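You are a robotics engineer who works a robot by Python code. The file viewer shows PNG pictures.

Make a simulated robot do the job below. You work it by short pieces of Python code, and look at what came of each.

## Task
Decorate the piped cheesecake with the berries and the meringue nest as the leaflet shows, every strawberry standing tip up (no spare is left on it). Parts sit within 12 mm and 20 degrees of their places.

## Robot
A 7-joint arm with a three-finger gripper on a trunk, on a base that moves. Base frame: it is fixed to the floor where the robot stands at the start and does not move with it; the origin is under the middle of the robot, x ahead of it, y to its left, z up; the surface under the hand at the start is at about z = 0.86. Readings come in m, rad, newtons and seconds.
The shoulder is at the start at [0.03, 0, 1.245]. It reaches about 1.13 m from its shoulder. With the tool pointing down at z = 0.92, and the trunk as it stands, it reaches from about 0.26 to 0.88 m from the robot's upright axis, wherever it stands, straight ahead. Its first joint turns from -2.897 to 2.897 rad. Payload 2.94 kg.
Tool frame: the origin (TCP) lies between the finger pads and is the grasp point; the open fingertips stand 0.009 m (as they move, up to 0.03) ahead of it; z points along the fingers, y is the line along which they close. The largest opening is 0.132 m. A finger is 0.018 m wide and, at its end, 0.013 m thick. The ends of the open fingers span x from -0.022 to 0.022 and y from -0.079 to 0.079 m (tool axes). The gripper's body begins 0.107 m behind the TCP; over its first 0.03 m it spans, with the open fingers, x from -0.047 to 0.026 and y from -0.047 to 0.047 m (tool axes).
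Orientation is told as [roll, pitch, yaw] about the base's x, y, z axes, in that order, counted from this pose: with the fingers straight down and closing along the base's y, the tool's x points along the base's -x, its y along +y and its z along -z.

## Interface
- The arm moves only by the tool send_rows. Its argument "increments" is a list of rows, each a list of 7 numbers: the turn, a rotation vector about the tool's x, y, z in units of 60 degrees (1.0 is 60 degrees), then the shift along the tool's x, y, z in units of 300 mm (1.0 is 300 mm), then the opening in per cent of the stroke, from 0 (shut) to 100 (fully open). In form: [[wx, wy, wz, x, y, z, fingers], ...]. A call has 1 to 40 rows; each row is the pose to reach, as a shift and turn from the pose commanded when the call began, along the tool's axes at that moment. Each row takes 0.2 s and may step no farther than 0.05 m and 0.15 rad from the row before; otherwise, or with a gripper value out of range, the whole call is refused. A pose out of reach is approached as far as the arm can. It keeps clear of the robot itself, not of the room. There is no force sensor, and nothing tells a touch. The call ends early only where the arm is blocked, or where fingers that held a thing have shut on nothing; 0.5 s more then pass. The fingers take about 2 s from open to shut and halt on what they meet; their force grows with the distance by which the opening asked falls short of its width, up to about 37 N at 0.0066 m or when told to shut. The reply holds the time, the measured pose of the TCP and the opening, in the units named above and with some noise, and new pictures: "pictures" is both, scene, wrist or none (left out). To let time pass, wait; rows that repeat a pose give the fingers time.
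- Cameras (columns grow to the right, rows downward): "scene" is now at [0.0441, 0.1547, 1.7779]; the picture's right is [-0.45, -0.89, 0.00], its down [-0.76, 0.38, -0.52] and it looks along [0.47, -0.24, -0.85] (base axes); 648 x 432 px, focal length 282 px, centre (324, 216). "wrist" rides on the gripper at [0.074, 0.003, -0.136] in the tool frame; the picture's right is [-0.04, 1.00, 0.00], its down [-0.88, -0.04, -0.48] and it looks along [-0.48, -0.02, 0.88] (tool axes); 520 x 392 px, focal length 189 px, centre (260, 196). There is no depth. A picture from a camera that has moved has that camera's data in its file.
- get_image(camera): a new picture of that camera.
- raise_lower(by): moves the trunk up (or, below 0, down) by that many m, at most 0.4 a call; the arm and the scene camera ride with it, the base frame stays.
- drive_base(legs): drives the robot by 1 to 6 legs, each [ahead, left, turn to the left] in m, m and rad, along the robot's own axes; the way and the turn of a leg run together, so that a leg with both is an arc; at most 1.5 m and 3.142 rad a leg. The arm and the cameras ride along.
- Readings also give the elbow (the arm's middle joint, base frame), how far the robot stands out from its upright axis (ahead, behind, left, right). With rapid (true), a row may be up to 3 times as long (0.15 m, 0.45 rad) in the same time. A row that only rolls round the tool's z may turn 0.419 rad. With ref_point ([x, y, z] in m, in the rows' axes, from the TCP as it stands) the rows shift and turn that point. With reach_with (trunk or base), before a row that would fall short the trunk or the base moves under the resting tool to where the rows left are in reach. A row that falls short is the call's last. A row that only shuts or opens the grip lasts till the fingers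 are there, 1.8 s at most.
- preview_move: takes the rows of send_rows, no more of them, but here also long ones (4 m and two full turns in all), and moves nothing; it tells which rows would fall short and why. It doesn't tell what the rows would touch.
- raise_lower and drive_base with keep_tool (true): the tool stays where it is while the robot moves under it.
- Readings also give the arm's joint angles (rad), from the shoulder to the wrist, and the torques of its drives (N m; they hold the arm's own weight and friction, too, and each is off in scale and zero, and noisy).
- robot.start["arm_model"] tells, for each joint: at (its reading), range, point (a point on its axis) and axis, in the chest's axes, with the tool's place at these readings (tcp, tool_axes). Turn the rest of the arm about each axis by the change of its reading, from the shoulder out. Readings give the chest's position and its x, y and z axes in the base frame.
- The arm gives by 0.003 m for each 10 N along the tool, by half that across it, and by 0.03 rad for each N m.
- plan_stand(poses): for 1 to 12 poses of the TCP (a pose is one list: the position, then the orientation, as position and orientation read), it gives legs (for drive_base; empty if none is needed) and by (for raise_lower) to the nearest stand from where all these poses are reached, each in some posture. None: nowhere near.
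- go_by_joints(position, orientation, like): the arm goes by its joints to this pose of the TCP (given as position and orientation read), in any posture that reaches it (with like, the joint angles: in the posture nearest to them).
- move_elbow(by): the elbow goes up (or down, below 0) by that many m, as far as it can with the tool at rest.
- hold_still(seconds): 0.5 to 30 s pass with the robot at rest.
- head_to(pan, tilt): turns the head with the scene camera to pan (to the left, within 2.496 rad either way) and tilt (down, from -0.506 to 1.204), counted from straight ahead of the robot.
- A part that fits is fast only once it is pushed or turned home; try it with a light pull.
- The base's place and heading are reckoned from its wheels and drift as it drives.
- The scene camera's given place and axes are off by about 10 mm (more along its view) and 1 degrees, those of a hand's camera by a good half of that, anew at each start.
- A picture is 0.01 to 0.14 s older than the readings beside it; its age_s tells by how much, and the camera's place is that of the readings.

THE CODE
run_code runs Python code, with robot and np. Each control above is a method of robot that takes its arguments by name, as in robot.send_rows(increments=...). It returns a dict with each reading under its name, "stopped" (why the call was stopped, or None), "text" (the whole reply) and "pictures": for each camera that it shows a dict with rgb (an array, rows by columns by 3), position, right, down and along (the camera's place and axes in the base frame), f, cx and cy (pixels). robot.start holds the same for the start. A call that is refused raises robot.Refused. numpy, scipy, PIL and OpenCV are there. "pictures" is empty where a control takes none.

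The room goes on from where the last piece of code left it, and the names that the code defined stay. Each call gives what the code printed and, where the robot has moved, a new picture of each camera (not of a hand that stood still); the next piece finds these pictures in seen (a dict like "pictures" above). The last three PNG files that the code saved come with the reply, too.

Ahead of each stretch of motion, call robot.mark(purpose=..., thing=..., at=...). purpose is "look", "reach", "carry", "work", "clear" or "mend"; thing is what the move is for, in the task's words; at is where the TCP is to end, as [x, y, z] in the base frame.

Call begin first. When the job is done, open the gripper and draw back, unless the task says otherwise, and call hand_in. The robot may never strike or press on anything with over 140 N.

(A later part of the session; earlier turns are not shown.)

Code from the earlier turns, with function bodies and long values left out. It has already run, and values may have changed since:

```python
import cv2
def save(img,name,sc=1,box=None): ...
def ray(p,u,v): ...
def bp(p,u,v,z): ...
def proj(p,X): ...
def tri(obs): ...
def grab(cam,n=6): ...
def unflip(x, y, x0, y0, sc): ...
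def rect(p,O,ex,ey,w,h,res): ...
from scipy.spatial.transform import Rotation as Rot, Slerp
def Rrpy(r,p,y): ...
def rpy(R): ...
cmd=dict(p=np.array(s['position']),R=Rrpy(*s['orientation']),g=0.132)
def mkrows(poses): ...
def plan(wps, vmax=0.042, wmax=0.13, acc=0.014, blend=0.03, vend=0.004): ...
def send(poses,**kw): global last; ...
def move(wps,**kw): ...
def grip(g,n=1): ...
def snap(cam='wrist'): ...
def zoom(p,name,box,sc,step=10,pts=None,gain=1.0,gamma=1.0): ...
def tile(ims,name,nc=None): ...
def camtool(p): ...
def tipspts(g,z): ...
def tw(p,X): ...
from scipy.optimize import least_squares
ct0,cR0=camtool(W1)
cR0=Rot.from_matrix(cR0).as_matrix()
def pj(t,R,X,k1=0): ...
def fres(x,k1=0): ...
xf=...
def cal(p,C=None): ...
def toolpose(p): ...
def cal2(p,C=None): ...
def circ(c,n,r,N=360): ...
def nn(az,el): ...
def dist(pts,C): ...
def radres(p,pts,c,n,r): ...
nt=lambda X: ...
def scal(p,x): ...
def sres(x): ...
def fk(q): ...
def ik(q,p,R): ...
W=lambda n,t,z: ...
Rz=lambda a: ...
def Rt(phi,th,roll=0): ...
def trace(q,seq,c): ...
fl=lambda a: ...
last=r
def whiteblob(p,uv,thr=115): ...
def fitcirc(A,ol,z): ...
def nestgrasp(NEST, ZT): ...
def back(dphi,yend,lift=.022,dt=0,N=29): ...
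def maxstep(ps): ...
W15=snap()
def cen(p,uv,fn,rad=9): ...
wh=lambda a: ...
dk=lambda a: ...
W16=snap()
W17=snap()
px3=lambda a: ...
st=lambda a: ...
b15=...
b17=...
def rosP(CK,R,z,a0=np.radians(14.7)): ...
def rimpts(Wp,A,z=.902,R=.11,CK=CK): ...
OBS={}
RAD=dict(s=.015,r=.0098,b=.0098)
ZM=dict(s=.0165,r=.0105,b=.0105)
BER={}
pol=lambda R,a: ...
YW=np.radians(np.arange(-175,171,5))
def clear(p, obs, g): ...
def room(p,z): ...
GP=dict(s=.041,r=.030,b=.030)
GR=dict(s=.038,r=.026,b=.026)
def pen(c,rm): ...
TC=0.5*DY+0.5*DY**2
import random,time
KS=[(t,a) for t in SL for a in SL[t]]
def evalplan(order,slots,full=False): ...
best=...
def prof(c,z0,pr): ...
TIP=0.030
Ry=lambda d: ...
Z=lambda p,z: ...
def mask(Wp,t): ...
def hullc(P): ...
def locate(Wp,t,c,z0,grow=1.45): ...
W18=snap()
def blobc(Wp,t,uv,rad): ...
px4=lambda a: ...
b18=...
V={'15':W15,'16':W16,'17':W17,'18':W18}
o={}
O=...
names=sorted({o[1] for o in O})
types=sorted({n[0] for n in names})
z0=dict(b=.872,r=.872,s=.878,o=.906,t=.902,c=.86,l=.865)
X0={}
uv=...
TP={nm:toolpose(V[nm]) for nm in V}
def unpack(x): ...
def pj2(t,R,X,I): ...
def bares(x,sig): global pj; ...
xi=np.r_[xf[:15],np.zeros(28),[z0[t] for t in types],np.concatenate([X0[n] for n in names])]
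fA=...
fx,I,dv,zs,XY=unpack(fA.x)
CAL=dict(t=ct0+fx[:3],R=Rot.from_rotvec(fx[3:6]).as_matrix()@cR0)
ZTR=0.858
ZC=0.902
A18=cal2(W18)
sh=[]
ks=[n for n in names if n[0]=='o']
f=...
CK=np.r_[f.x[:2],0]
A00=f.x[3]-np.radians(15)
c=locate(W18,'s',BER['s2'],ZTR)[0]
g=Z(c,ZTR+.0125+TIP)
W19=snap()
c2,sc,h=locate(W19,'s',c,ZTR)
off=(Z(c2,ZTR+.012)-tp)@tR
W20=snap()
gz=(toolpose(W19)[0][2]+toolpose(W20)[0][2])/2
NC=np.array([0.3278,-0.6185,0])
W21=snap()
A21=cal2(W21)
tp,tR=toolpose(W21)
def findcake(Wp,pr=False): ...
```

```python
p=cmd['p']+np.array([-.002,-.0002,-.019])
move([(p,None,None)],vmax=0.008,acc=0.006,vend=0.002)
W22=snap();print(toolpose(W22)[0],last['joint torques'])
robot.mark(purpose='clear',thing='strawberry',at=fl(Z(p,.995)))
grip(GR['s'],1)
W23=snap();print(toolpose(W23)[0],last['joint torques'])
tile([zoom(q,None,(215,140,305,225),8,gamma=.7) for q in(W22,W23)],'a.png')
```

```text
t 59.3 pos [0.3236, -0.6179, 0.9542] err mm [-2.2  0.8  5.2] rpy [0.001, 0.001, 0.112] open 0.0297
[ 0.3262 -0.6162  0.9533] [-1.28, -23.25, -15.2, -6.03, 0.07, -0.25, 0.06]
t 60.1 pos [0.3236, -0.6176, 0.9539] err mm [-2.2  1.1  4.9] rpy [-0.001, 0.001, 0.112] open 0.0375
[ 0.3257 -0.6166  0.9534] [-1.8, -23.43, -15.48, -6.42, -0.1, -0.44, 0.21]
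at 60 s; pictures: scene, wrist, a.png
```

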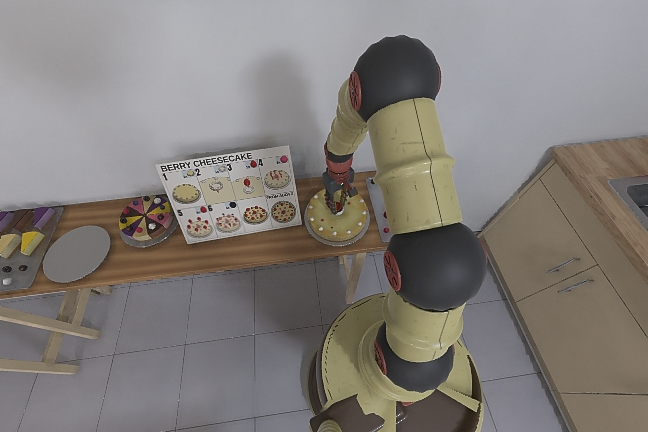

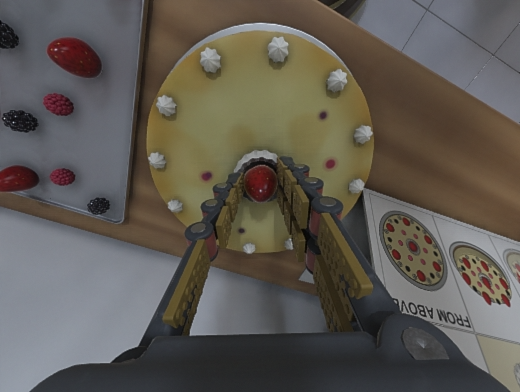

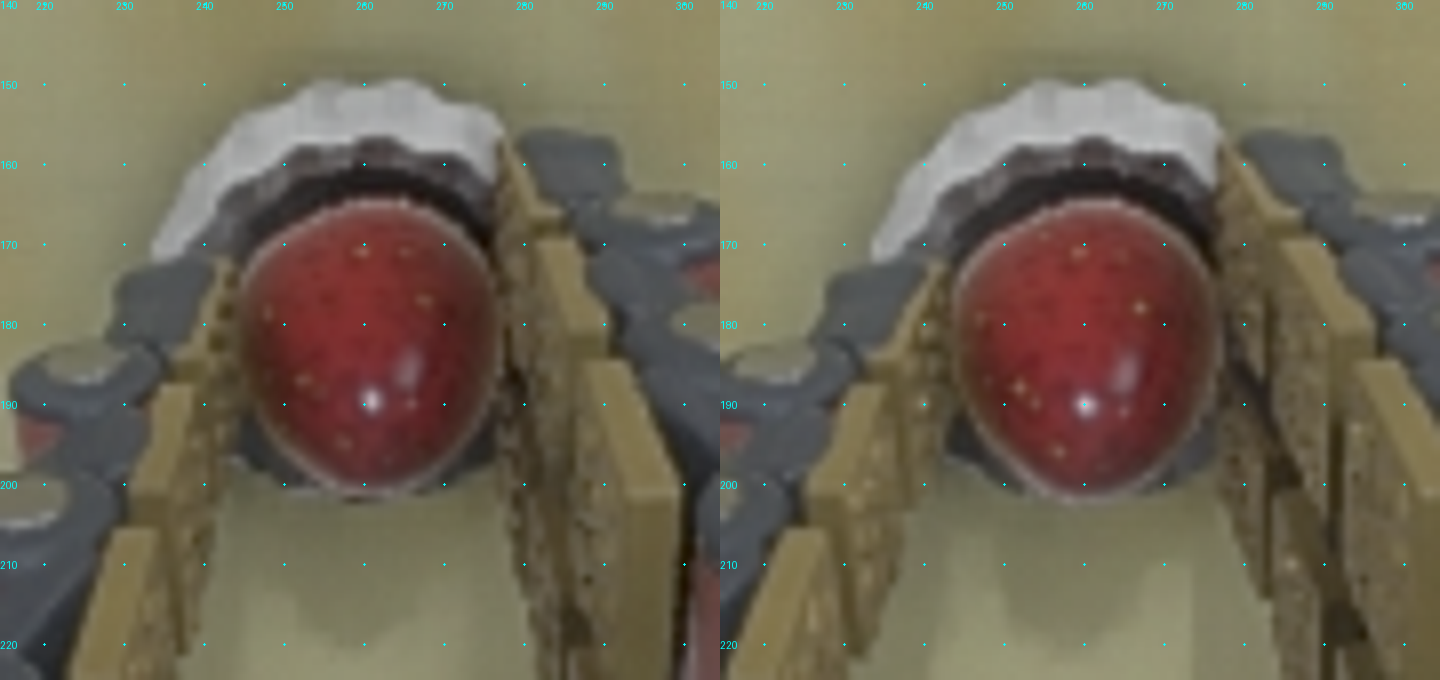

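```python
p=cmd['p'].copy()
send([(p+[0,0,d],cmd['R'],cmd['g']) for d in(.003,.006,.009,.012)])
W24=snap();print(toolpose(W24)[0],last['joint torques'])
tile([zoom(q,None,(215,135,305,220),8,gamma=.7) for q in(W23,W24)],'a.png')
```

```text
t 61.5 pos [0.324, -0.6162, 0.9626] err mm [-1.8  2.5  1.6] rpy [0.001, 0.001, 0.112] open 0.0375
[ 0.3256 -0.616   0.9614] [0.16, -26.79, -18.56, -9.1, -0.21, -0.06, 0.15]
at 61 s; pictures: scene, wrist, a.png
```

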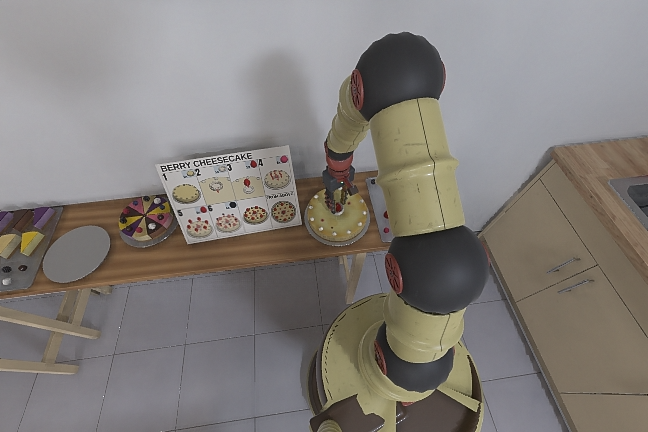

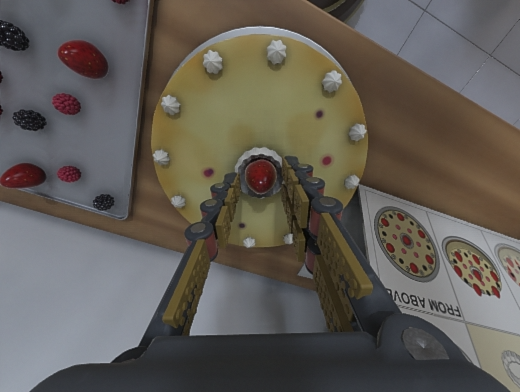

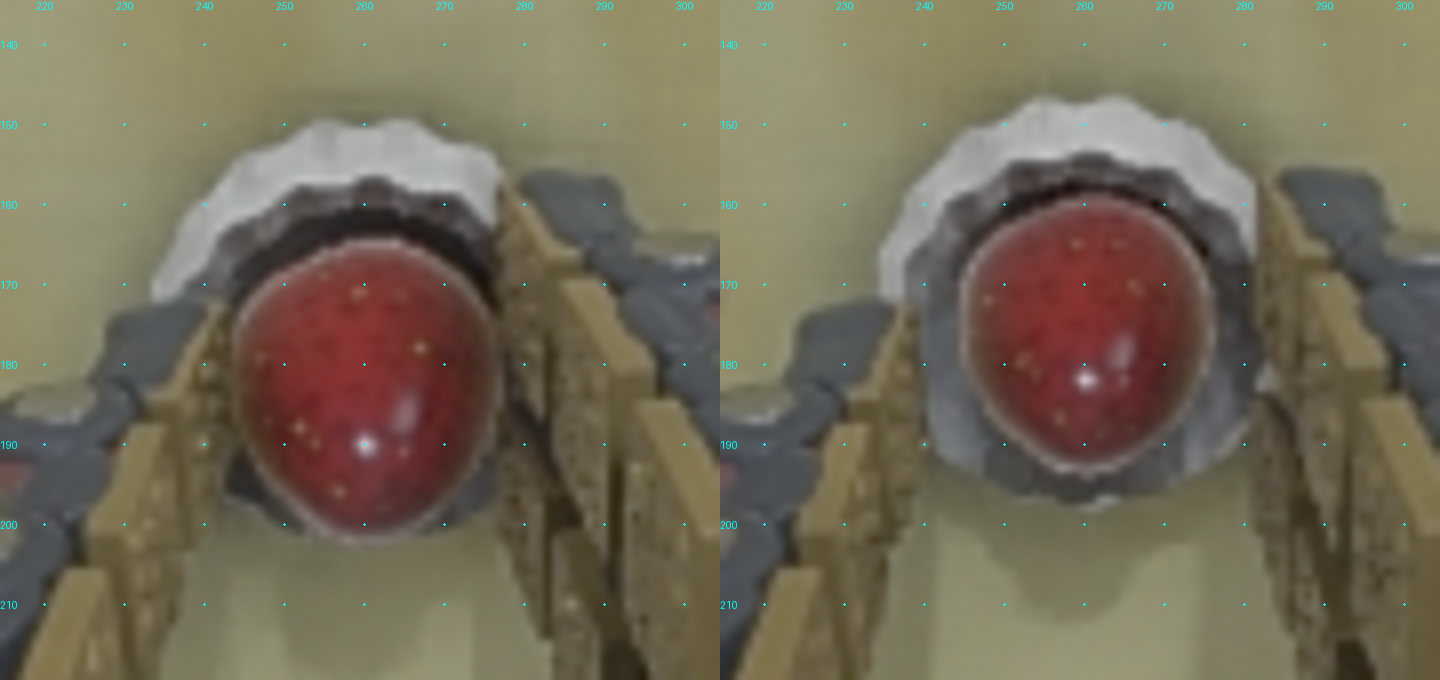

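```python
CAL['t']=CAL['t']+np.array([.0017,0,-.004]);ZTR=0.862;ZC=0.9065
for j in BER:BER[j]=BER[j]-.0017*np.array([np.cos(-.2),np.sin(-.2),0])
for q in(W15,W17,W18,W19,W21,W24):print(findcake(q))
A15,A17,A18,A19,A21=[cal2(q) for q in(W15,W17,W18,W19,W21)]
for z in(.862,.866,.870):
    print(z,'R',nt(bp(A15,*px3((30,575)),z))[1].round(4),nt(bp(A15,*px3((172,735)),z))[1].round(4),nt(bp(A18,*px4((170,440)),z))[1].round(4),'L',nt(bp(A15,*px3((440,370)),z))[1].round(4),nt(bp(A18,*px4((1062,450)),z))[1].round(4))
tile([zoom(W19,None,(230,200,310,280),9,gamma=.7),zoom(W17,None,(50,0,130,80),9,gamma=.7)],'a.png')
```

```text
(array([-0.003 ,  0.0018,  0.    ]), 10, np.float64(0.00043986018910632807))
(array([-0.0025,  0.0002,  0.    ]), 8, np.float64(0.000827267072079918))
(array([-0.0022,  0.0008,  0.    ]), 3, np.float64(0.00020214930971523826))
(array([-0.0042, -0.0001,  0.    ]), 3, np.float64(0.0009178907373750267))
(array([-0.0021,  0.0014,  0.    ]), 9, np.float64(0.000853039219701035))
(array([-0.0031,  0.0019,  0.    ]), 10, np.float64(0.0006644029785004557))
0.862 R -0.8638 -0.8501 -0.86 L -0.629 -0.6287
0.866 R -0.8579 -0.8445 -0.8563 L -0.6268 -0.6293
0.87 R -0.852 -0.8388 -0.8526 L -0.6246 -0.6298
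at 61 s; pictures: a.png
```

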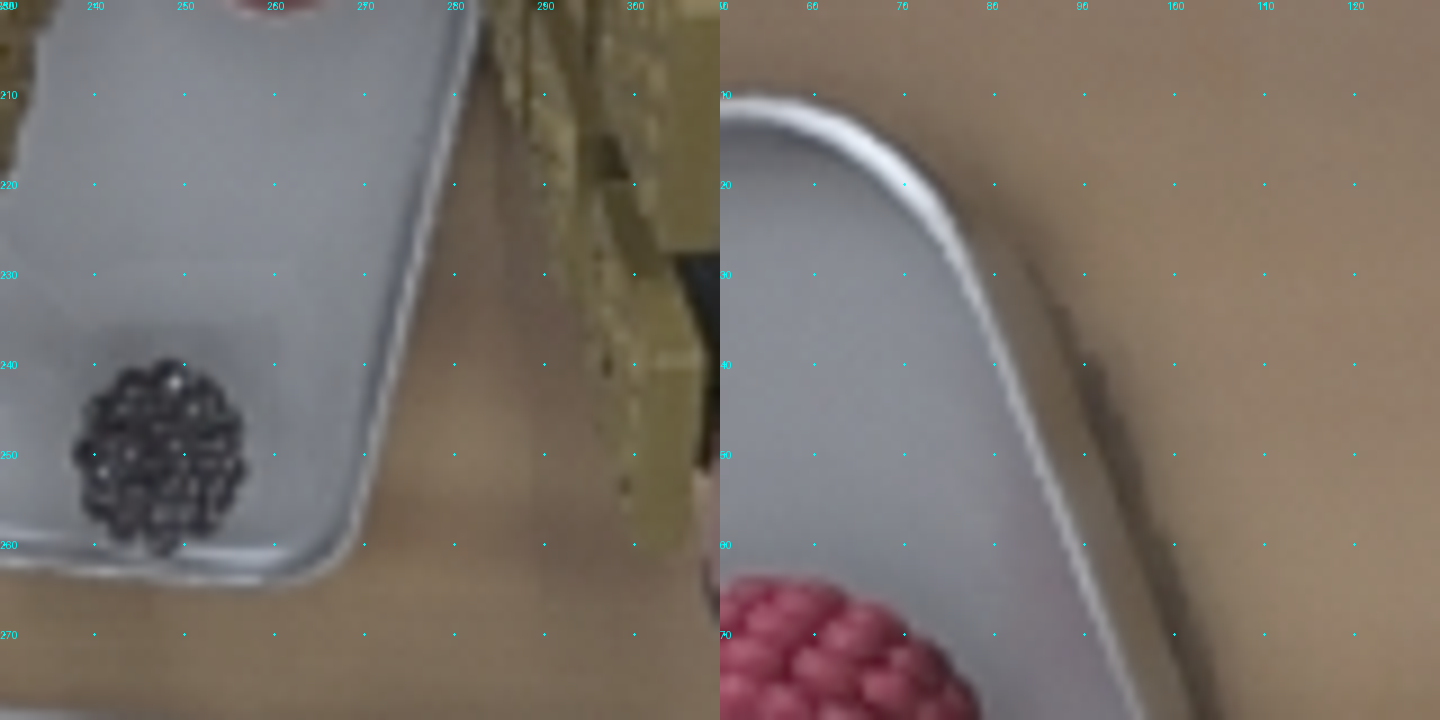

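```python
CK=CK+np.array([-.0027,.0013,0])
SL={'s':{a:pol(.0875,a) for a in range(-120,181,60)},'r':{a:pol(.047,a) for a in range(-150,180,60)},'b':{a:pol(.089,a) for a in range(-150,180,60)}}
ROS=[pol(.0995,15+30*k) for k in range(12)]
BER.pop('s2')
def rimclear(p,g):
    q=nt(p);out=np.full(len(YW),.05)
    for x,y in[(.009,-g/2-.013),(-.009,-g/2-.013),(.022,g/2+.013),(-.022,g/2+.013),(.022,g/2-.006),(-.022,g/2-.006)]:
        n=q[0]+x*np.cos(YW)-y*np.sin(YW);t=q[1]+x*np.sin(YW)+y*np.cos(YW)
        out=np.min([out,n-.372,.661-n,t+.851,-.632-t],0)
    return out
RP={k:room(BER[k],ZTR) for k in BER};RSL={(t,a):room(SL[t][a],ZC) for t in SL for a in SL[t]}
RC={k:rimclear(BER[k],GP[k[0]])+(.05 if k[0]=='s' else .004) for k in BER}
PP={(k,j):clear(BER[k],[(BER[j],RAD[j[0]])],GP[k[0]]) for k in BER for j in BER if j!=k}
SS={(u,v):clear(SL[u[0]][u[1]],[(SL[v[0]][v[1]],RAD[v[0]])],GR[u[0]]) for u in KS for v in KS if u!=v}
SB={u:clear(SL[u[0]][u[1]],[(CK,.026)]+[(r,.003 if u[0]=='s' else .007) for r in ROS],GR[u[0]]) for u in KS}
Y0=np.radians(25)
def evalplan(order,slots,full=False):
    placed=[];st=[];info=[]
    for i,(k,a) in enumerate(zip(order,slots)):
        t=k[0];c1=np.min([RC[k]]+[PP[k,j] for j in order[i+1:]],0);st.append(pen(c1,RP[k]))
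        c2=np.min([SB[t,a]]+[SS[(t,a),v] for v in placed],0);st.append(pen(c2,RSL[t,a]));placed.append((t,a))
        info+=[c1,c2]
    V=.5*abs(YW-Y0)+.5*(YW-Y0)**2;bk=[]
    for i,c in enumerate(st):
        if i:
            M=V[:,None]+TC;V=M.min(0)
            if full:bk.append(M.argmin(0))
        V=V+c+.03*YW**2+100*(YW<-2.72)
    if not full:return V.min()
    j=V.argmin();js=[j]
    for b in bk[::-1]:j=b[j];js.append(j)
    js=js[::-1]
    return [(k,a,round(np.degrees(YW[js[2*i]])),round(np.degrees(YW[js[2*i+1]])),round(float(info[2*i][js[2*i]]*1000),1),round(float(info[2*i+1][js[2*i+1]]*1000),1)) for i,(k,a) in enumerate(zip(order,slots))]
G_=[list(range(0,6)),list(range(6,12)),list(range(12,18))]
order,slots=best[1][1:],best[2][1:];cur=evalplan(order,slots);best=(cur,order,slots)
for rep in range(3):
  t0=time.time()
  while time.time()-t0<25:
    o,sl_=order[:],slots[:];gi=random.randrange(3);m=random.random();i,j=sorted(random.sample(G_[gi],2))
    if m<.15:o[i:j+1]=o[i:j+1][::-1];sl_[i:j+1]=sl_[i:j+1][::-1]
    else:
        if m<.7:o[i],o[j]=o[j],o[i]
        if m>.4:sl_[i],sl_[j]=sl_[j],sl_[i]
    c=evalplan(o,sl_);T=1.5*(1-(time.time()-t0)/25)**2+1e-3
    if c<cur or random.random()<np.exp((cur-c)/T):order,slots,cur=o,sl_,c
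    if cur<best[0]:best=(cur,order,slots)
  print(cur)
PLAN=evalplan(best[1],best[2],True)
for q in PLAN:print(q,nt(BER[q[0]])[:2])
print(last['joint angles'])
```

```text
34.09047159635607
34.09047159635607
34.06188770665814
('r2', 150, 10, -5, 9.4, 7.5) [ 0.5241 -0.6974]
('r1', -30, -55, -55, 6.3, 7.7) [ 0.5605 -0.7776]
('r4', 30, -50, 5, 8.5, 7.7) [ 0.4612 -0.7909]
('r0', -150, 25, 55, 7.9, 6.9) [ 0.6099 -0.6991]
('r3', 90, 60, 65, 12.8, 6.6) [ 0.5241 -0.7712]
('r5', -90, 100, 115, 7.5, 6.9) [ 0.4102 -0.6556]
('s3', 60, 115, 120, 15.0, 6.0) [ 0.5168 -0.8111]
('s5', 0, 90, 65, 20.5, 7.8) [ 0.4072 -0.7155]
('s6', -60, 35, 5, 22.9, 7.8) [ 0.4022 -0.7933]
('s0', -120, 0, -5, 26.3, 7.6) [ 0.6308 -0.7461]
('s1', 180, -5, -65, 23.5, 7.6) [ 0.6234 -0.8214]
('s4', 120, -90, -125, 35.2, 7.6) [ 0.4731 -0.6753]
('b3', 150, -120, -120, 12.4, 5.7) [ 0.4815 -0.7419]
('b4', -150, -75, -60, 7.7, 5.7) [ 0.46   -0.8284]
('b0', -90, 0, 0, 1.9, 5.7) [ 0.6362 -0.6579]
('b5', -30, 30, 60, 40.4, 5.7) [ 0.4415 -0.7548]
('b1', 30, 70, 115, 6.6, 5.5) [ 0.5802 -0.8304]
('b2', 90, 140, 170, 54.0, 3.7) [ 0.556  -0.7342]
[0.236, 0.328, 0.557, 1.73, 0.0, 0.524, -0.358]
at 61 s; pictures: none, as the robot has not moved
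```

```python
NM=dict(s='strawberry',r='raspberry',b='blackberry')
TH_=dict(s=.009,r=.0040,b=.0045);PRE=dict(s=.046,r=.028,b=.029);GC=dict(s=.0262,r=.0150,b=.0160);DZ=.0453
HELD={};DONE={};LOG=[]
def meas(Wp):
    tp,tR=toolpose(Wp);tp=tp.copy();tp[2]=.6*tp[2]+.4*(Wp['r']['position'][2]-.001);return tp,tR
def pick(k,yaw,gp=None,th=None,up=1.0,sy=0):
    t=k[0];gp=gp or GP[t];th=th or TH_[t];g=Z(BER[k],ZTR+th+TIP);R=Ry(yaw)
    robot.mark(purpose='reach',thing=NM[t],at=fl(g))
    move([(Z(cmd['p'],up),None,None),(Z(g,up-.008),R,gp),(Z(g,ZTR+PRE[t]+TIP),None,None)],blend=.03)
    Wa=snap();tp,tR=meas(Wa);c,sc,h1=locate(Wa,t,BER[k],ZTR);e=tp-cmd['p']
    print(' pre err',np.round(e*1000,1),'berry shift',np.round((c-BER[k])*1000,1),'scale',round(sc,2))
    HELD.update(k=k,ims=[zoom(Wa,None,(220,130,300,210),5,gamma=.7,pts=h1,step=0)],Wa=Wa)
    assert np.linalg.norm(c-BER[k])<.007 and .8<sc<1.2,'berry not where expected'
    BER[k]=c;cmd['p']=cmd['p']+.5*e;g=Z(c,g[2])+R[:,1]*sy
    move([(Z(g,cmd['p'][2]-.009),None,None),(g,None,None)],vmax=0.014,acc=0.008,vend=0.003,blend=.005)
    Wb=snap();tp,tR=meas(Wb);c2,sc,h2=locate(Wb,t,c,ZTR,1.25);off=(Z(c2,ZTR+ZM[t])-tp)@tR
    print(' at err',np.round((tp-g)*1000,1),'in tool',np.round(off*1000,1),round(sc,2),last['joint torques'][1:4])
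    HELD['ims'].append(zoom(Wb,None,(220,140,300,220),5,gamma=.7,pts=h2,step=0));HELD.update(Wb=Wb)
    assert abs(off[0])<.0045 and abs(off[1])<.005 and sc>.8,'not centred'
    close(k,tp[2])
def close(k,z):
    t=k[0];grip(GC[t],1);Wc=snap();tp,tR=meas(Wc)
    HELD.update(z=(z+tp[2])/2,Wc=Wc,w=last['opening']);HELD['ims'].append(zoom(Wc,None,(220,140,300,220),5,gamma=.7,step=0))
    print(' grasp z',round(HELD['z'],4));assert last['opening']>GC[t]+.0006,'nothing held'
try:pick('r2',10,up=.995)
finally:tile(HELD['ims'],'a.png')
```

```text
t 64.1 pos [0.2765, -0.8273, 0.9218] err mm [-3.3 -1.   1.8] rpy [0.005, 0.0, -0.146] open 0.0293
 pre err [-3.3 -2.2  0.6] berry shift [-1.9  0.7  0. ] scale 0.99
t 65.2 pos [0.2771, -0.8244, 0.8965] err mm [-0.7  1.2  0.5] rpy [0.005, 0.0, -0.146] open 0.0293
 at err [-0.3  0.5 -0.8] in tool [-0.1 -0.3 22.7] 0.99 [-31.02, -19.22, -8.6]
t 67.0 pos [0.2771, -0.8247, 0.8969] err mm [-0.7  0.9  0.9] rpy [0.004, 0.003, -0.145] open 0.0208
 grasp z 0.8956
at 67 s; pictures: scene, wrist, a.png
```

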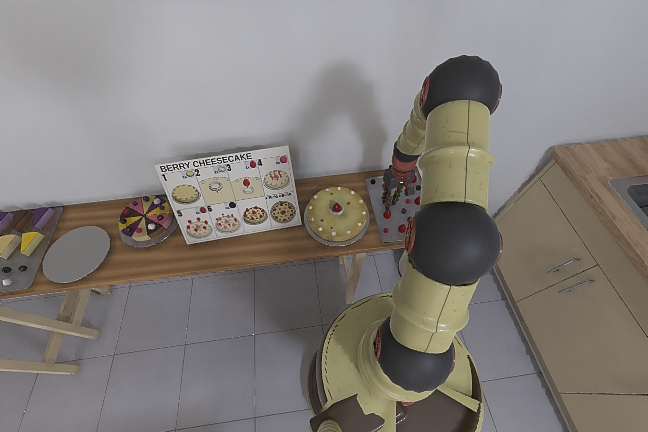

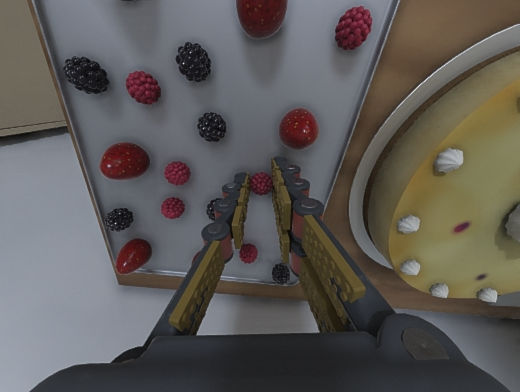

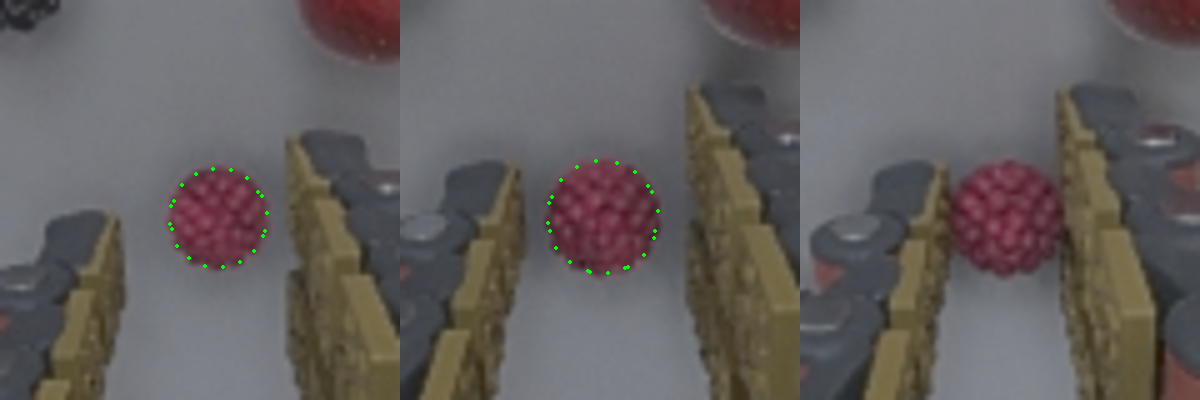

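```python
GC.update(r=.0180,b=.0185);GR.update(r=.0275,b=.028);GP.update(r=.031,b=.032)
def place(a,yaw,up=None,hover=.013,dz=0):
    k=HELD['k'];t=k[0];up=up or(1.006 if t=='s' else .998);R=Ry(yaw);g=Z(SL[t][a],HELD['z']+DZ+dz)
    robot.mark(purpose='carry',thing=NM[t],at=fl(g))
    move([(Z(cmd['p'],up-.006),None,None),(Z(g,up),R,None),(g+[0,0,hover],None,None)],blend=.03)
    Wa=snap();tp,tR=meas(Wa);e=tp-cmd['p'];d,n,sd=findcake(Wa)
    c,sc,h=locate(Wa,t,tp,ZTR+tp[2]-HELD['z'],1.2);off=(Z(c,ZTR+tp[2]-HELD['z']+ZM[t])-tp)@tR
    print(' pre err',np.round(e*1000,1),'cake',np.round(d*1000,1),n,round(sd*1000,1),'in tool',np.round(off*1000,1),round(sc,2),last['joint torques'][1:4])
    HELD['ims'].append(zoom(Wa,None,(220,140,300,220),5,gamma=.7,pts=h,step=0));LOG.append((yaw,d,n))
    assert abs(last['opening']-HELD['w'])<.0015 and sc>.8 and np.linalg.norm(d)<.008,'check'
    cmd['p']=cmd['p']+.6*e
    if n>=3:g=g+d
    g=g-R[:,0]*np.clip(off[0],-.003,.003)*.7
    move([(g,None,None)],vmax=0.007,acc=0.007,vend=0.002)
    Wb=snap();print(' at err',np.round((meas(Wb)[0]-g)*1000,1),last['joint torques'][1:4])
    robot.mark(purpose='clear',thing=NM[t],at=fl(g))
    grip(GR[t],1);Wc=snap();c,sc,h=locate(Wc,t,g,ZC,1.3);d,n,sd=findcake(Wc)
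    print(' released: off place mm',np.round(nt(c-d-SL[t][a])[:2]*1000,1),round(sc,2),'dz',round((meas(Wc)[0]-meas(Wb)[0])[2]*1000,1),last['joint torques'][1:4])
    HELD['ims']+=[zoom(Wb,None,(220,140,300,220),5,gamma=.7,step=0),zoom(Wc,None,(220,140,300,220),5,gamma=.7,pts=h,step=0)]
    DONE[t,a]=c-d;BER.pop(k);HELD['Wr']=Wc
try:place(150,-5,up=.985)
finally:tile(HELD['ims'],'a.png',3)
```

```text
t 70.0 pos [0.2938, -0.58, 0.9552] err mm [0.4 2.5 1.3] rpy [0.0, 0.0, -0.407] open 0.0208
 pre err [0.8 0.2 1.2] cake [-0.5 -1.6  0. ] 10 0.3 in tool [-1.   0.1 23.1] 1.01 [-24.83, -18.32, -8.29]
t 70.9 pos [0.2913, -0.5813, 0.9411] err mm [-1.   2.6  0.2] rpy [0.0, 0.002, -0.407] open 0.0208
 at err [0.9 1.1 0.2] [-25.85, -17.84, -7.64]
t 71.7 pos [0.2912, -0.5809, 0.9411] err mm [-1.1  3.   0.2] rpy [-0.002, 0.002, -0.407] open 0.0275
 released: off place mm [0.7 0. ] 1.05 dz -0.0 [-25.7, -18.1, -7.58]
at 72 s; pictures: scene, wrist, a.png
```

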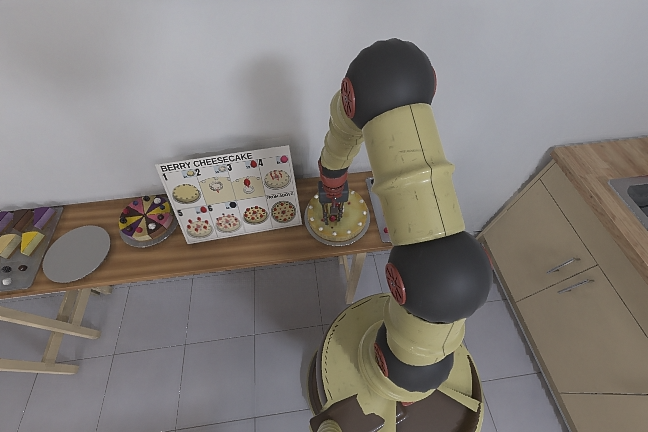

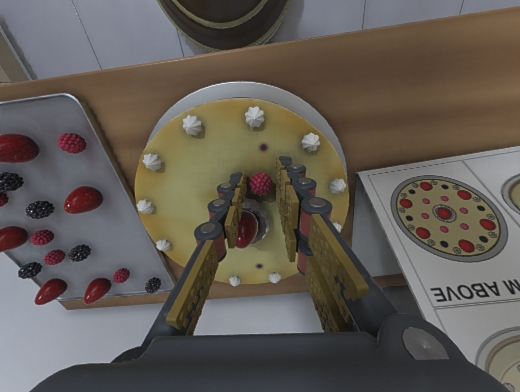

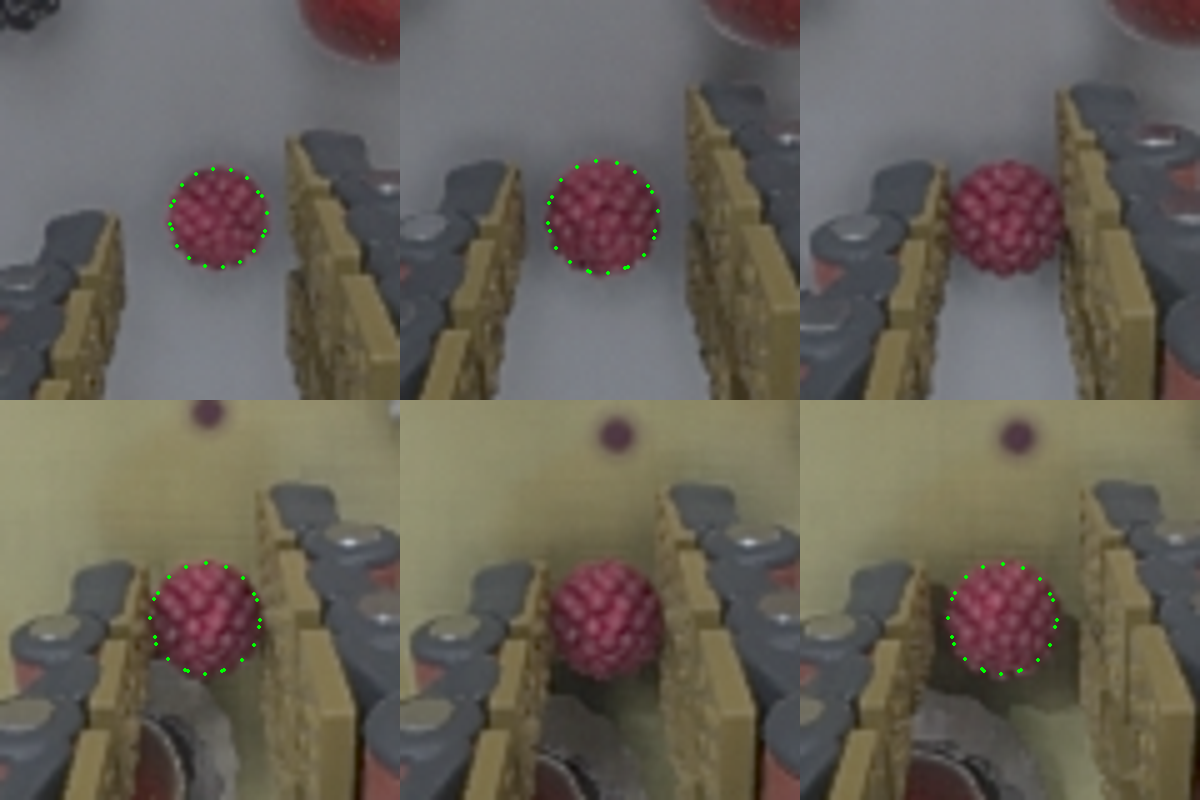

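```python
def job(i,pk={},pl={}):
    k,a,y1,y2,_,_=PLAN[i];print('==',PLAN[i])
    try:pick(k,y1,**pk);place(a,y2,**pl)
    finally:tile(HELD['ims'],'j%d.png'%i,6)
job(1,dict(up=1.002),dict(up=.978))
```

```text
== ('r1', -30, -55, -55, 6.3, 7.7)
t 75.2 pos [0.2914, -0.9115, 0.9199] err mm [ 2.1  2.3 -0.1] rpy [-0.001, -0.001, -1.276] open 0.0302
 pre err [ 0.2  0.7 -1.1] berry shift [-4.   0.9  0. ] scale 0.96
t 76.4 pos [0.2846, -0.9128, 0.8952] err mm [-0.6  0.1 -0.8] rpy [-0.001, -0.003, -1.276] open 0.0302
 at err [-2.7 -1.5 -0.3] in tool [-1.7  1.2 23.2] 0.99 [-33.85, -20.39, -10.12]
t 77.1 pos [0.2845, -0.9117, 0.8968] err mm [-0.7  1.2  0.8] rpy [0.0, 0.001, -1.281] open 0.0204
 grasp z 0.896
t 80.1 pos [0.3562, -0.6516, 0.9543] err mm [0.6 1.4 0. ] rpy [0.0, -0.001, -1.281] open 0.0204
 pre err [-0.4 -1.1 -1. ] cake [-3.5 -1.6  0. ] 7 1.2 in tool [-0.7  0.7 23.5] 0.95 [-29.1, -19.47, -9.35]
t 81.0 pos [0.3518, -0.6529, 0.9431] err mm [-0.2  1.2  1.8] rpy [0.0, -0.001, -1.281] open 0.0204
 at err [-1.  -0.5  0.7] [-29.98, -19.6, -9.08]
t 81.7 pos [0.352, -0.6529, 0.9436] err mm [-0.   1.2  2.3] rpy [0.0, 0.001, -1.281] open 0.0276
 released: off place mm [-1.3 -0.3] 0.97 dz 0.4 [-29.74, -19.53, -8.95]
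at 82 s; pictures: scene, wrist
```

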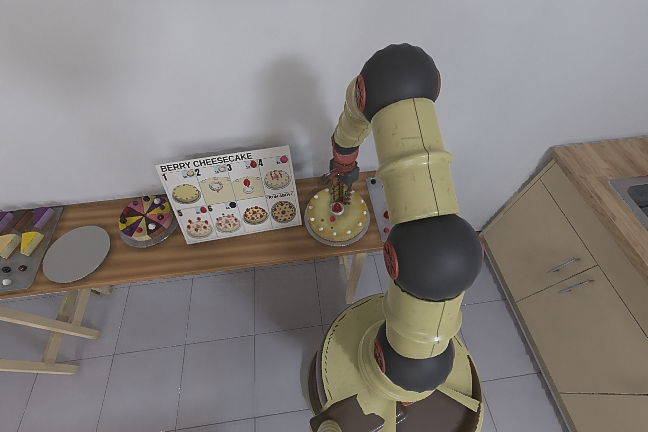

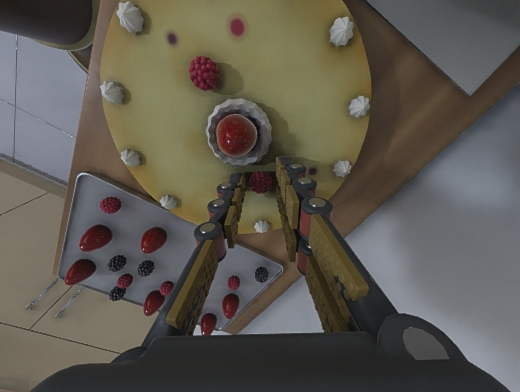

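```python
LOG+=[(25,np.array([.0001,.0004,0]),10),(0,np.array([-.0001,-.0003,0]),10)]
def ffit():
    A=[];b=[]
    for y,d,n in LOG:
        if n>=3:A.append(np.c_[np.eye(2),Rz(np.radians(y))[:2,:2]-np.eye(2)]);b.append(d[:2])
    return np.linalg.lstsq(np.concatenate(A+[np.eye(4)*.3]),np.concatenate(b+[np.zeros(4)]),rcond=None)[0]
def ff(y):
    x=ffit();return np.r_[x[:2]+(Rz(np.radians(y))[:2,:2]-np.eye(2))@x[2:],0]
print(ffit()*1000)
def pick(k,yaw,gp=None,th=None,up=1.0,sy=0):
    t=k[0];gp=gp or GP[t];th=th or TH_[t];c0=BER[k]+ff(yaw);g=Z(c0,ZTR+th+TIP);R=Ry(yaw)
    robot.mark(purpose='reach',thing=NM[t],at=fl(g))
    move([(Z(cmd['p'],up),None,None),(Z(g,up-.008),R,gp),(Z(g,ZTR+PRE[t]+TIP),None,None)],blend=.03)
    Wa=snap();tp,tR=meas(Wa);c,sc,h1=locate(Wa,t,c0,ZTR);e=tp-cmd['p']
    print(' pre err',np.round(e*1000,1),'berry shift',np.round((c-c0)*1000,1),'scale',round(sc,2))
    HELD.update(k=k,ims=[zoom(Wa,None,(220,130,300,210),5,gamma=.7,pts=h1,step=0)],Wa=Wa)
    assert np.linalg.norm(c-c0)<.007 and .8<sc<1.2,'berry not where expected'
    cmd['p']=cmd['p']+.4*e;g=Z(c,g[2])+R[:,1]*sy
    move([(Z(g,cmd['p'][2]-.009),None,None),(g,None,None)],vmax=0.014,acc=0.008,vend=0.003,blend=.005)
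    Wb=snap();tp,tR=meas(Wb);c2,sc,h2=locate(Wb,t,c,ZTR,1.25);off=(Z(c2,ZTR+ZM[t])-tp)@tR
    print(' at err',np.round((tp-g)*1000,1),'in tool',np.round(off*1000,1),round(sc,2),last['joint torques'][1:4])
    HELD['ims'].append(zoom(Wb,None,(220,140,300,220),5,gamma=.7,pts=h2,step=0));HELD.update(Wb=Wb)
    assert abs(off[0])<.0045 and abs(off[1])<.005 and sc>.8,'not centred'
    close(k,tp[2])
def place(a,yaw,up=None,hover=.013,dz=0):
    k=HELD['k'];t=k[0];up=up or(1.006 if t=='s' else .998);R=Ry(yaw);f0=ff(yaw);g=Z(SL[t][a]+f0,HELD['z']+DZ+dz)
    robot.mark(purpose='carry',thing=NM[t],at=fl(g))
    move([(Z(cmd['p'],up-.006),None,None),(Z(g,up),R,None),(g+[0,0,hover],None,None)],blend=.03)
    Wa=snap();tp,tR=meas(Wa);e=tp-cmd['p'];d,n,sd=findcake(Wa);HELD['Wp']=Wa
    c,sc,h=locate(Wa,t,tp,ZTR+tp[2]-HELD['z'],1.2);off=(Z(c,ZTR+tp[2]-HELD['z']+ZM[t])-tp)@tR
    print(' pre err',np.round(e*1000,1),'cake',np.round(d*1000,1),'ff',np.round(f0*1000,1),n,round(sd*1000,1),'in tool',np.round(off*1000,1),round(sc,2),last['joint torques'][1:4])
    HELD['ims'].append(zoom(Wa,None,(220,140,300,220),5,gamma=.7,pts=h,step=0));LOG.append((yaw,d,n))
    assert abs(last['opening']-HELD['w'])<.0015 and sc>.8 and n>=3 and np.linalg.norm(d-f0)<.006,'check'
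    cmd['p']=cmd['p']+.6*e;g=g+d-f0-R[:,0]*np.clip(off[0],-.003,.003)*.7
    setdown(g,a)
def setdown(g,a):
    k=HELD['k'];t=k[0]
    move([(g,None,None)],vmax=0.009,acc=0.007,vend=0.002)
    Wb=snap();print(' at err',np.round((meas(Wb)[0]-g)*1000,1),last['joint torques'][1:4])
    robot.mark(purpose='clear',thing=NM[t],at=fl(g))
    grip(GR[t],1);Wc=snap();c,sc,h=locate(Wc,t,g,ZC,1.3);d,n,sd=findcake(Wc)
    print(' released: off place mm',np.round(nt(c-d-SL[t][a])[:2]*1000,1),round(sc,2),'dz',round((meas(Wc)[0]-meas(Wb)[0])[2]*1000,1),last['joint torques'][1:4])
    HELD['ims']+=[zoom(Wb,None,(220,140,300,220),5,gamma=.7,step=0),zoom(Wc,None,(220,140,300,220),5,gamma=.7,pts=h,step=0)]
    DONE[t,a]=c-d;BER.pop(k);HELD['Wr']=Wc
def job(i,pk={},pl={}):
    k,a,y1,y2,_,_=PLAN[i];print('==',PLAN[i])
    try:pick(k,y1,**pk);place(a,y2,**pl)
    finally:tile(HELD['ims'],'j%d.png'%i,3)
tile(HELD['ims'],'j1b.png',3)
job(2,dict(up=.985),dict(up=1.0))
```

```text
[-0.4408 -0.7893  2.172  -2.1963]
== ('r4', 30, -50, 5, 8.5, 7.7)
t 84.8 pos [0.1867, -0.8939, 0.9195] err mm [-1.2  3.2 -0.5] rpy [-0.001, 0.002, -1.192] open 0.0311
 pre err [-3.   1.8 -0.6] berry shift [0.8 2.8 0. ] scale 0.99
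t 85.9 pos [0.1892, -0.8915, 0.8977] err mm [0.5 2.8 1.7] rpy [-0.003, 0.002, -1.192] open 0.0311
 at err [-1.  1.  1.] in tool [-0.6 -0.  24.5] 1.01 [-30.33, -19.05, -7.78]
t 86.6 pos [0.1893, -0.8919, 0.898] err mm [0.6 2.4 2. ] rpy [-0.003, 0.004, -1.192] open 0.0203
 grasp z 0.8971
t 90.0 pos [0.3719, -0.6057, 0.955] err mm [ 1.6  3.3 -0.4] rpy [0.0, 0.0, -0.233] open 0.0203
 pre err [ 1.4  1.8 -1.2] cake [-1.8 -1.2  0. ] ff [-0.3 -0.6  0. ] 8 0.5 in tool [-0.3  0.  24.6] 1.0 [-30.42, -19.54, -9.36]
t 90.8 pos [0.3672, -0.6079, 0.9433] err mm [-1.4  1.7  0.9] rpy [0.0, 0.0, -0.235] open 0.0203
 at err [0.8 1.3 0.4] [-29.1, -19.37, -9.13]
t 91.6 pos [0.3667, -0.6084, 0.9434] err mm [-1.9  1.2  1. ] rpy [0.0, 0.002, -0.235] open 0.0274
 released: off place mm [-1.2 -0.1] 1.01 dz 0.1 [-29.59, -19.62, -9.37]
at 92 s; pictures: scene, wrist, j1b.png, j2.png
```

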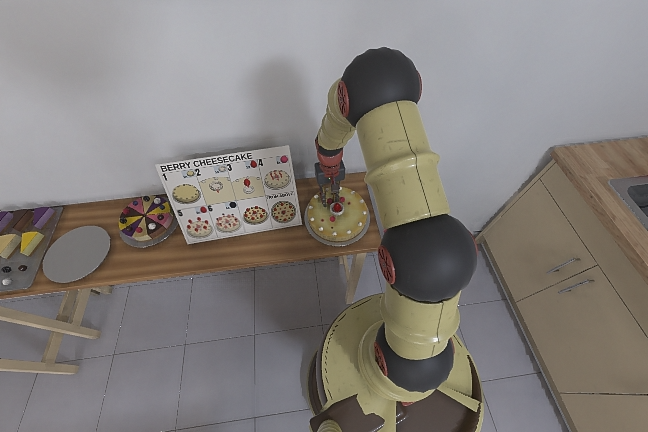

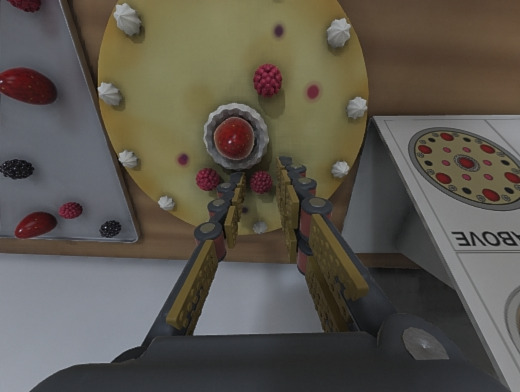

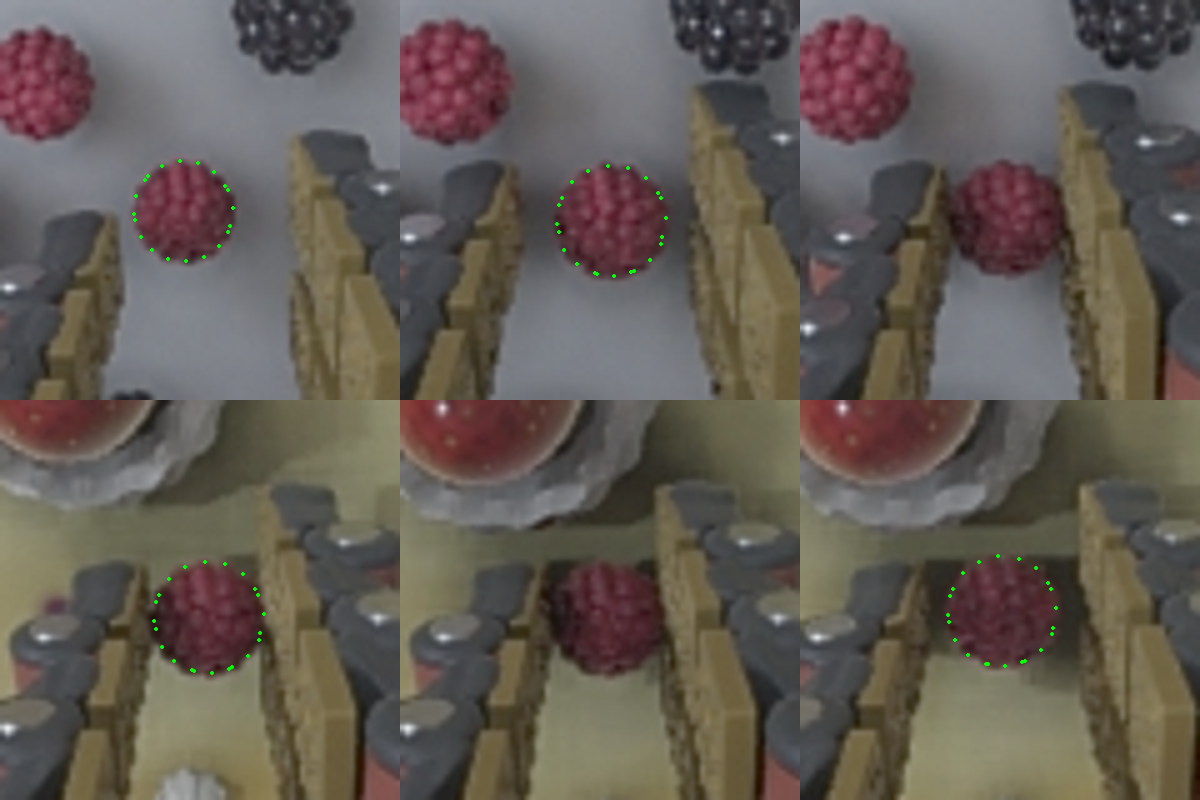

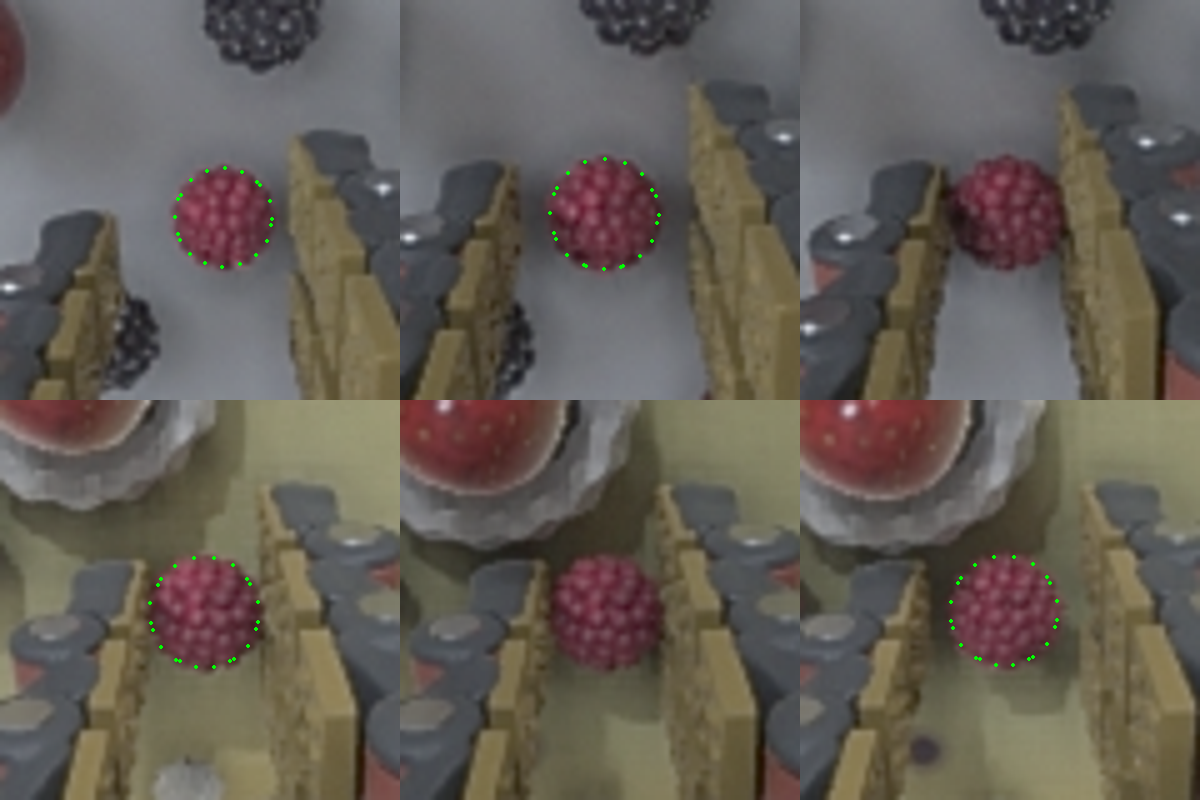

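```python
DZ=.0444
job(3,dict(up=.995),dict(up=.992))
```

```text
== ('r0', -150, 25, 55, 7.9, 6.9)
t 94.6 pos [0.3606, -0.8551, 0.923] err mm [-0.  -0.5  3. ] rpy [-0.002, 0.001, 0.11] open 0.0307
 pre err [ 1.8 -0.7  2.5] berry shift [-1.1  0.6  0. ] scale 0.98
t 95.9 pos [0.3576, -0.8552, 0.8973] err mm [-2.  -1.2  1.3] rpy [0.0, 0.001, 0.11] open 0.0307
 at err [ 0.1 -0.2  0.4] in tool [-0.5 -0.  23.9] 1.01 [-35.6, -21.09, -9.94]
t 97.4 pos [0.3577, -0.8554, 0.8973] err mm [-1.9 -1.4  1.3] rpy [0.001, 0.003, 0.111] open 0.0208
 grasp z 0.8965
t 100.3 pos [0.2777, -0.623, 0.9544] err mm [-0.8  2.5  0.5] rpy [0.005, -0.002, 0.643] open 0.0208
 pre err [ 1.2  1.8 -0.7] cake [-0.5  0.4  0. ] ff [0.  1.5 0. ] 10 1.1 in tool [-0.5 -0.  24. ] 0.98 [-25.05, -18.12, -8.07]
t 101.2 pos [0.2761, -0.627, 0.943] err mm [-1.7 -0.1  2.1] rpy [0.005, -0.003, 0.644] open 0.0208
 at err [-0.1 -0.   0.8] [-25.48, -17.76, -7.4]
t 102.0 pos [0.2759, -0.6273, 0.9429] err mm [-1.9 -0.4  2. ] rpy [0.005, -0.001, 0.644] open 0.0277
 released: off place mm [-0.3  0.3] 1.01 dz -0.1 [-24.93, -17.94, -7.51]
at 102 s; pictures: scene, wrist, j3.png
```

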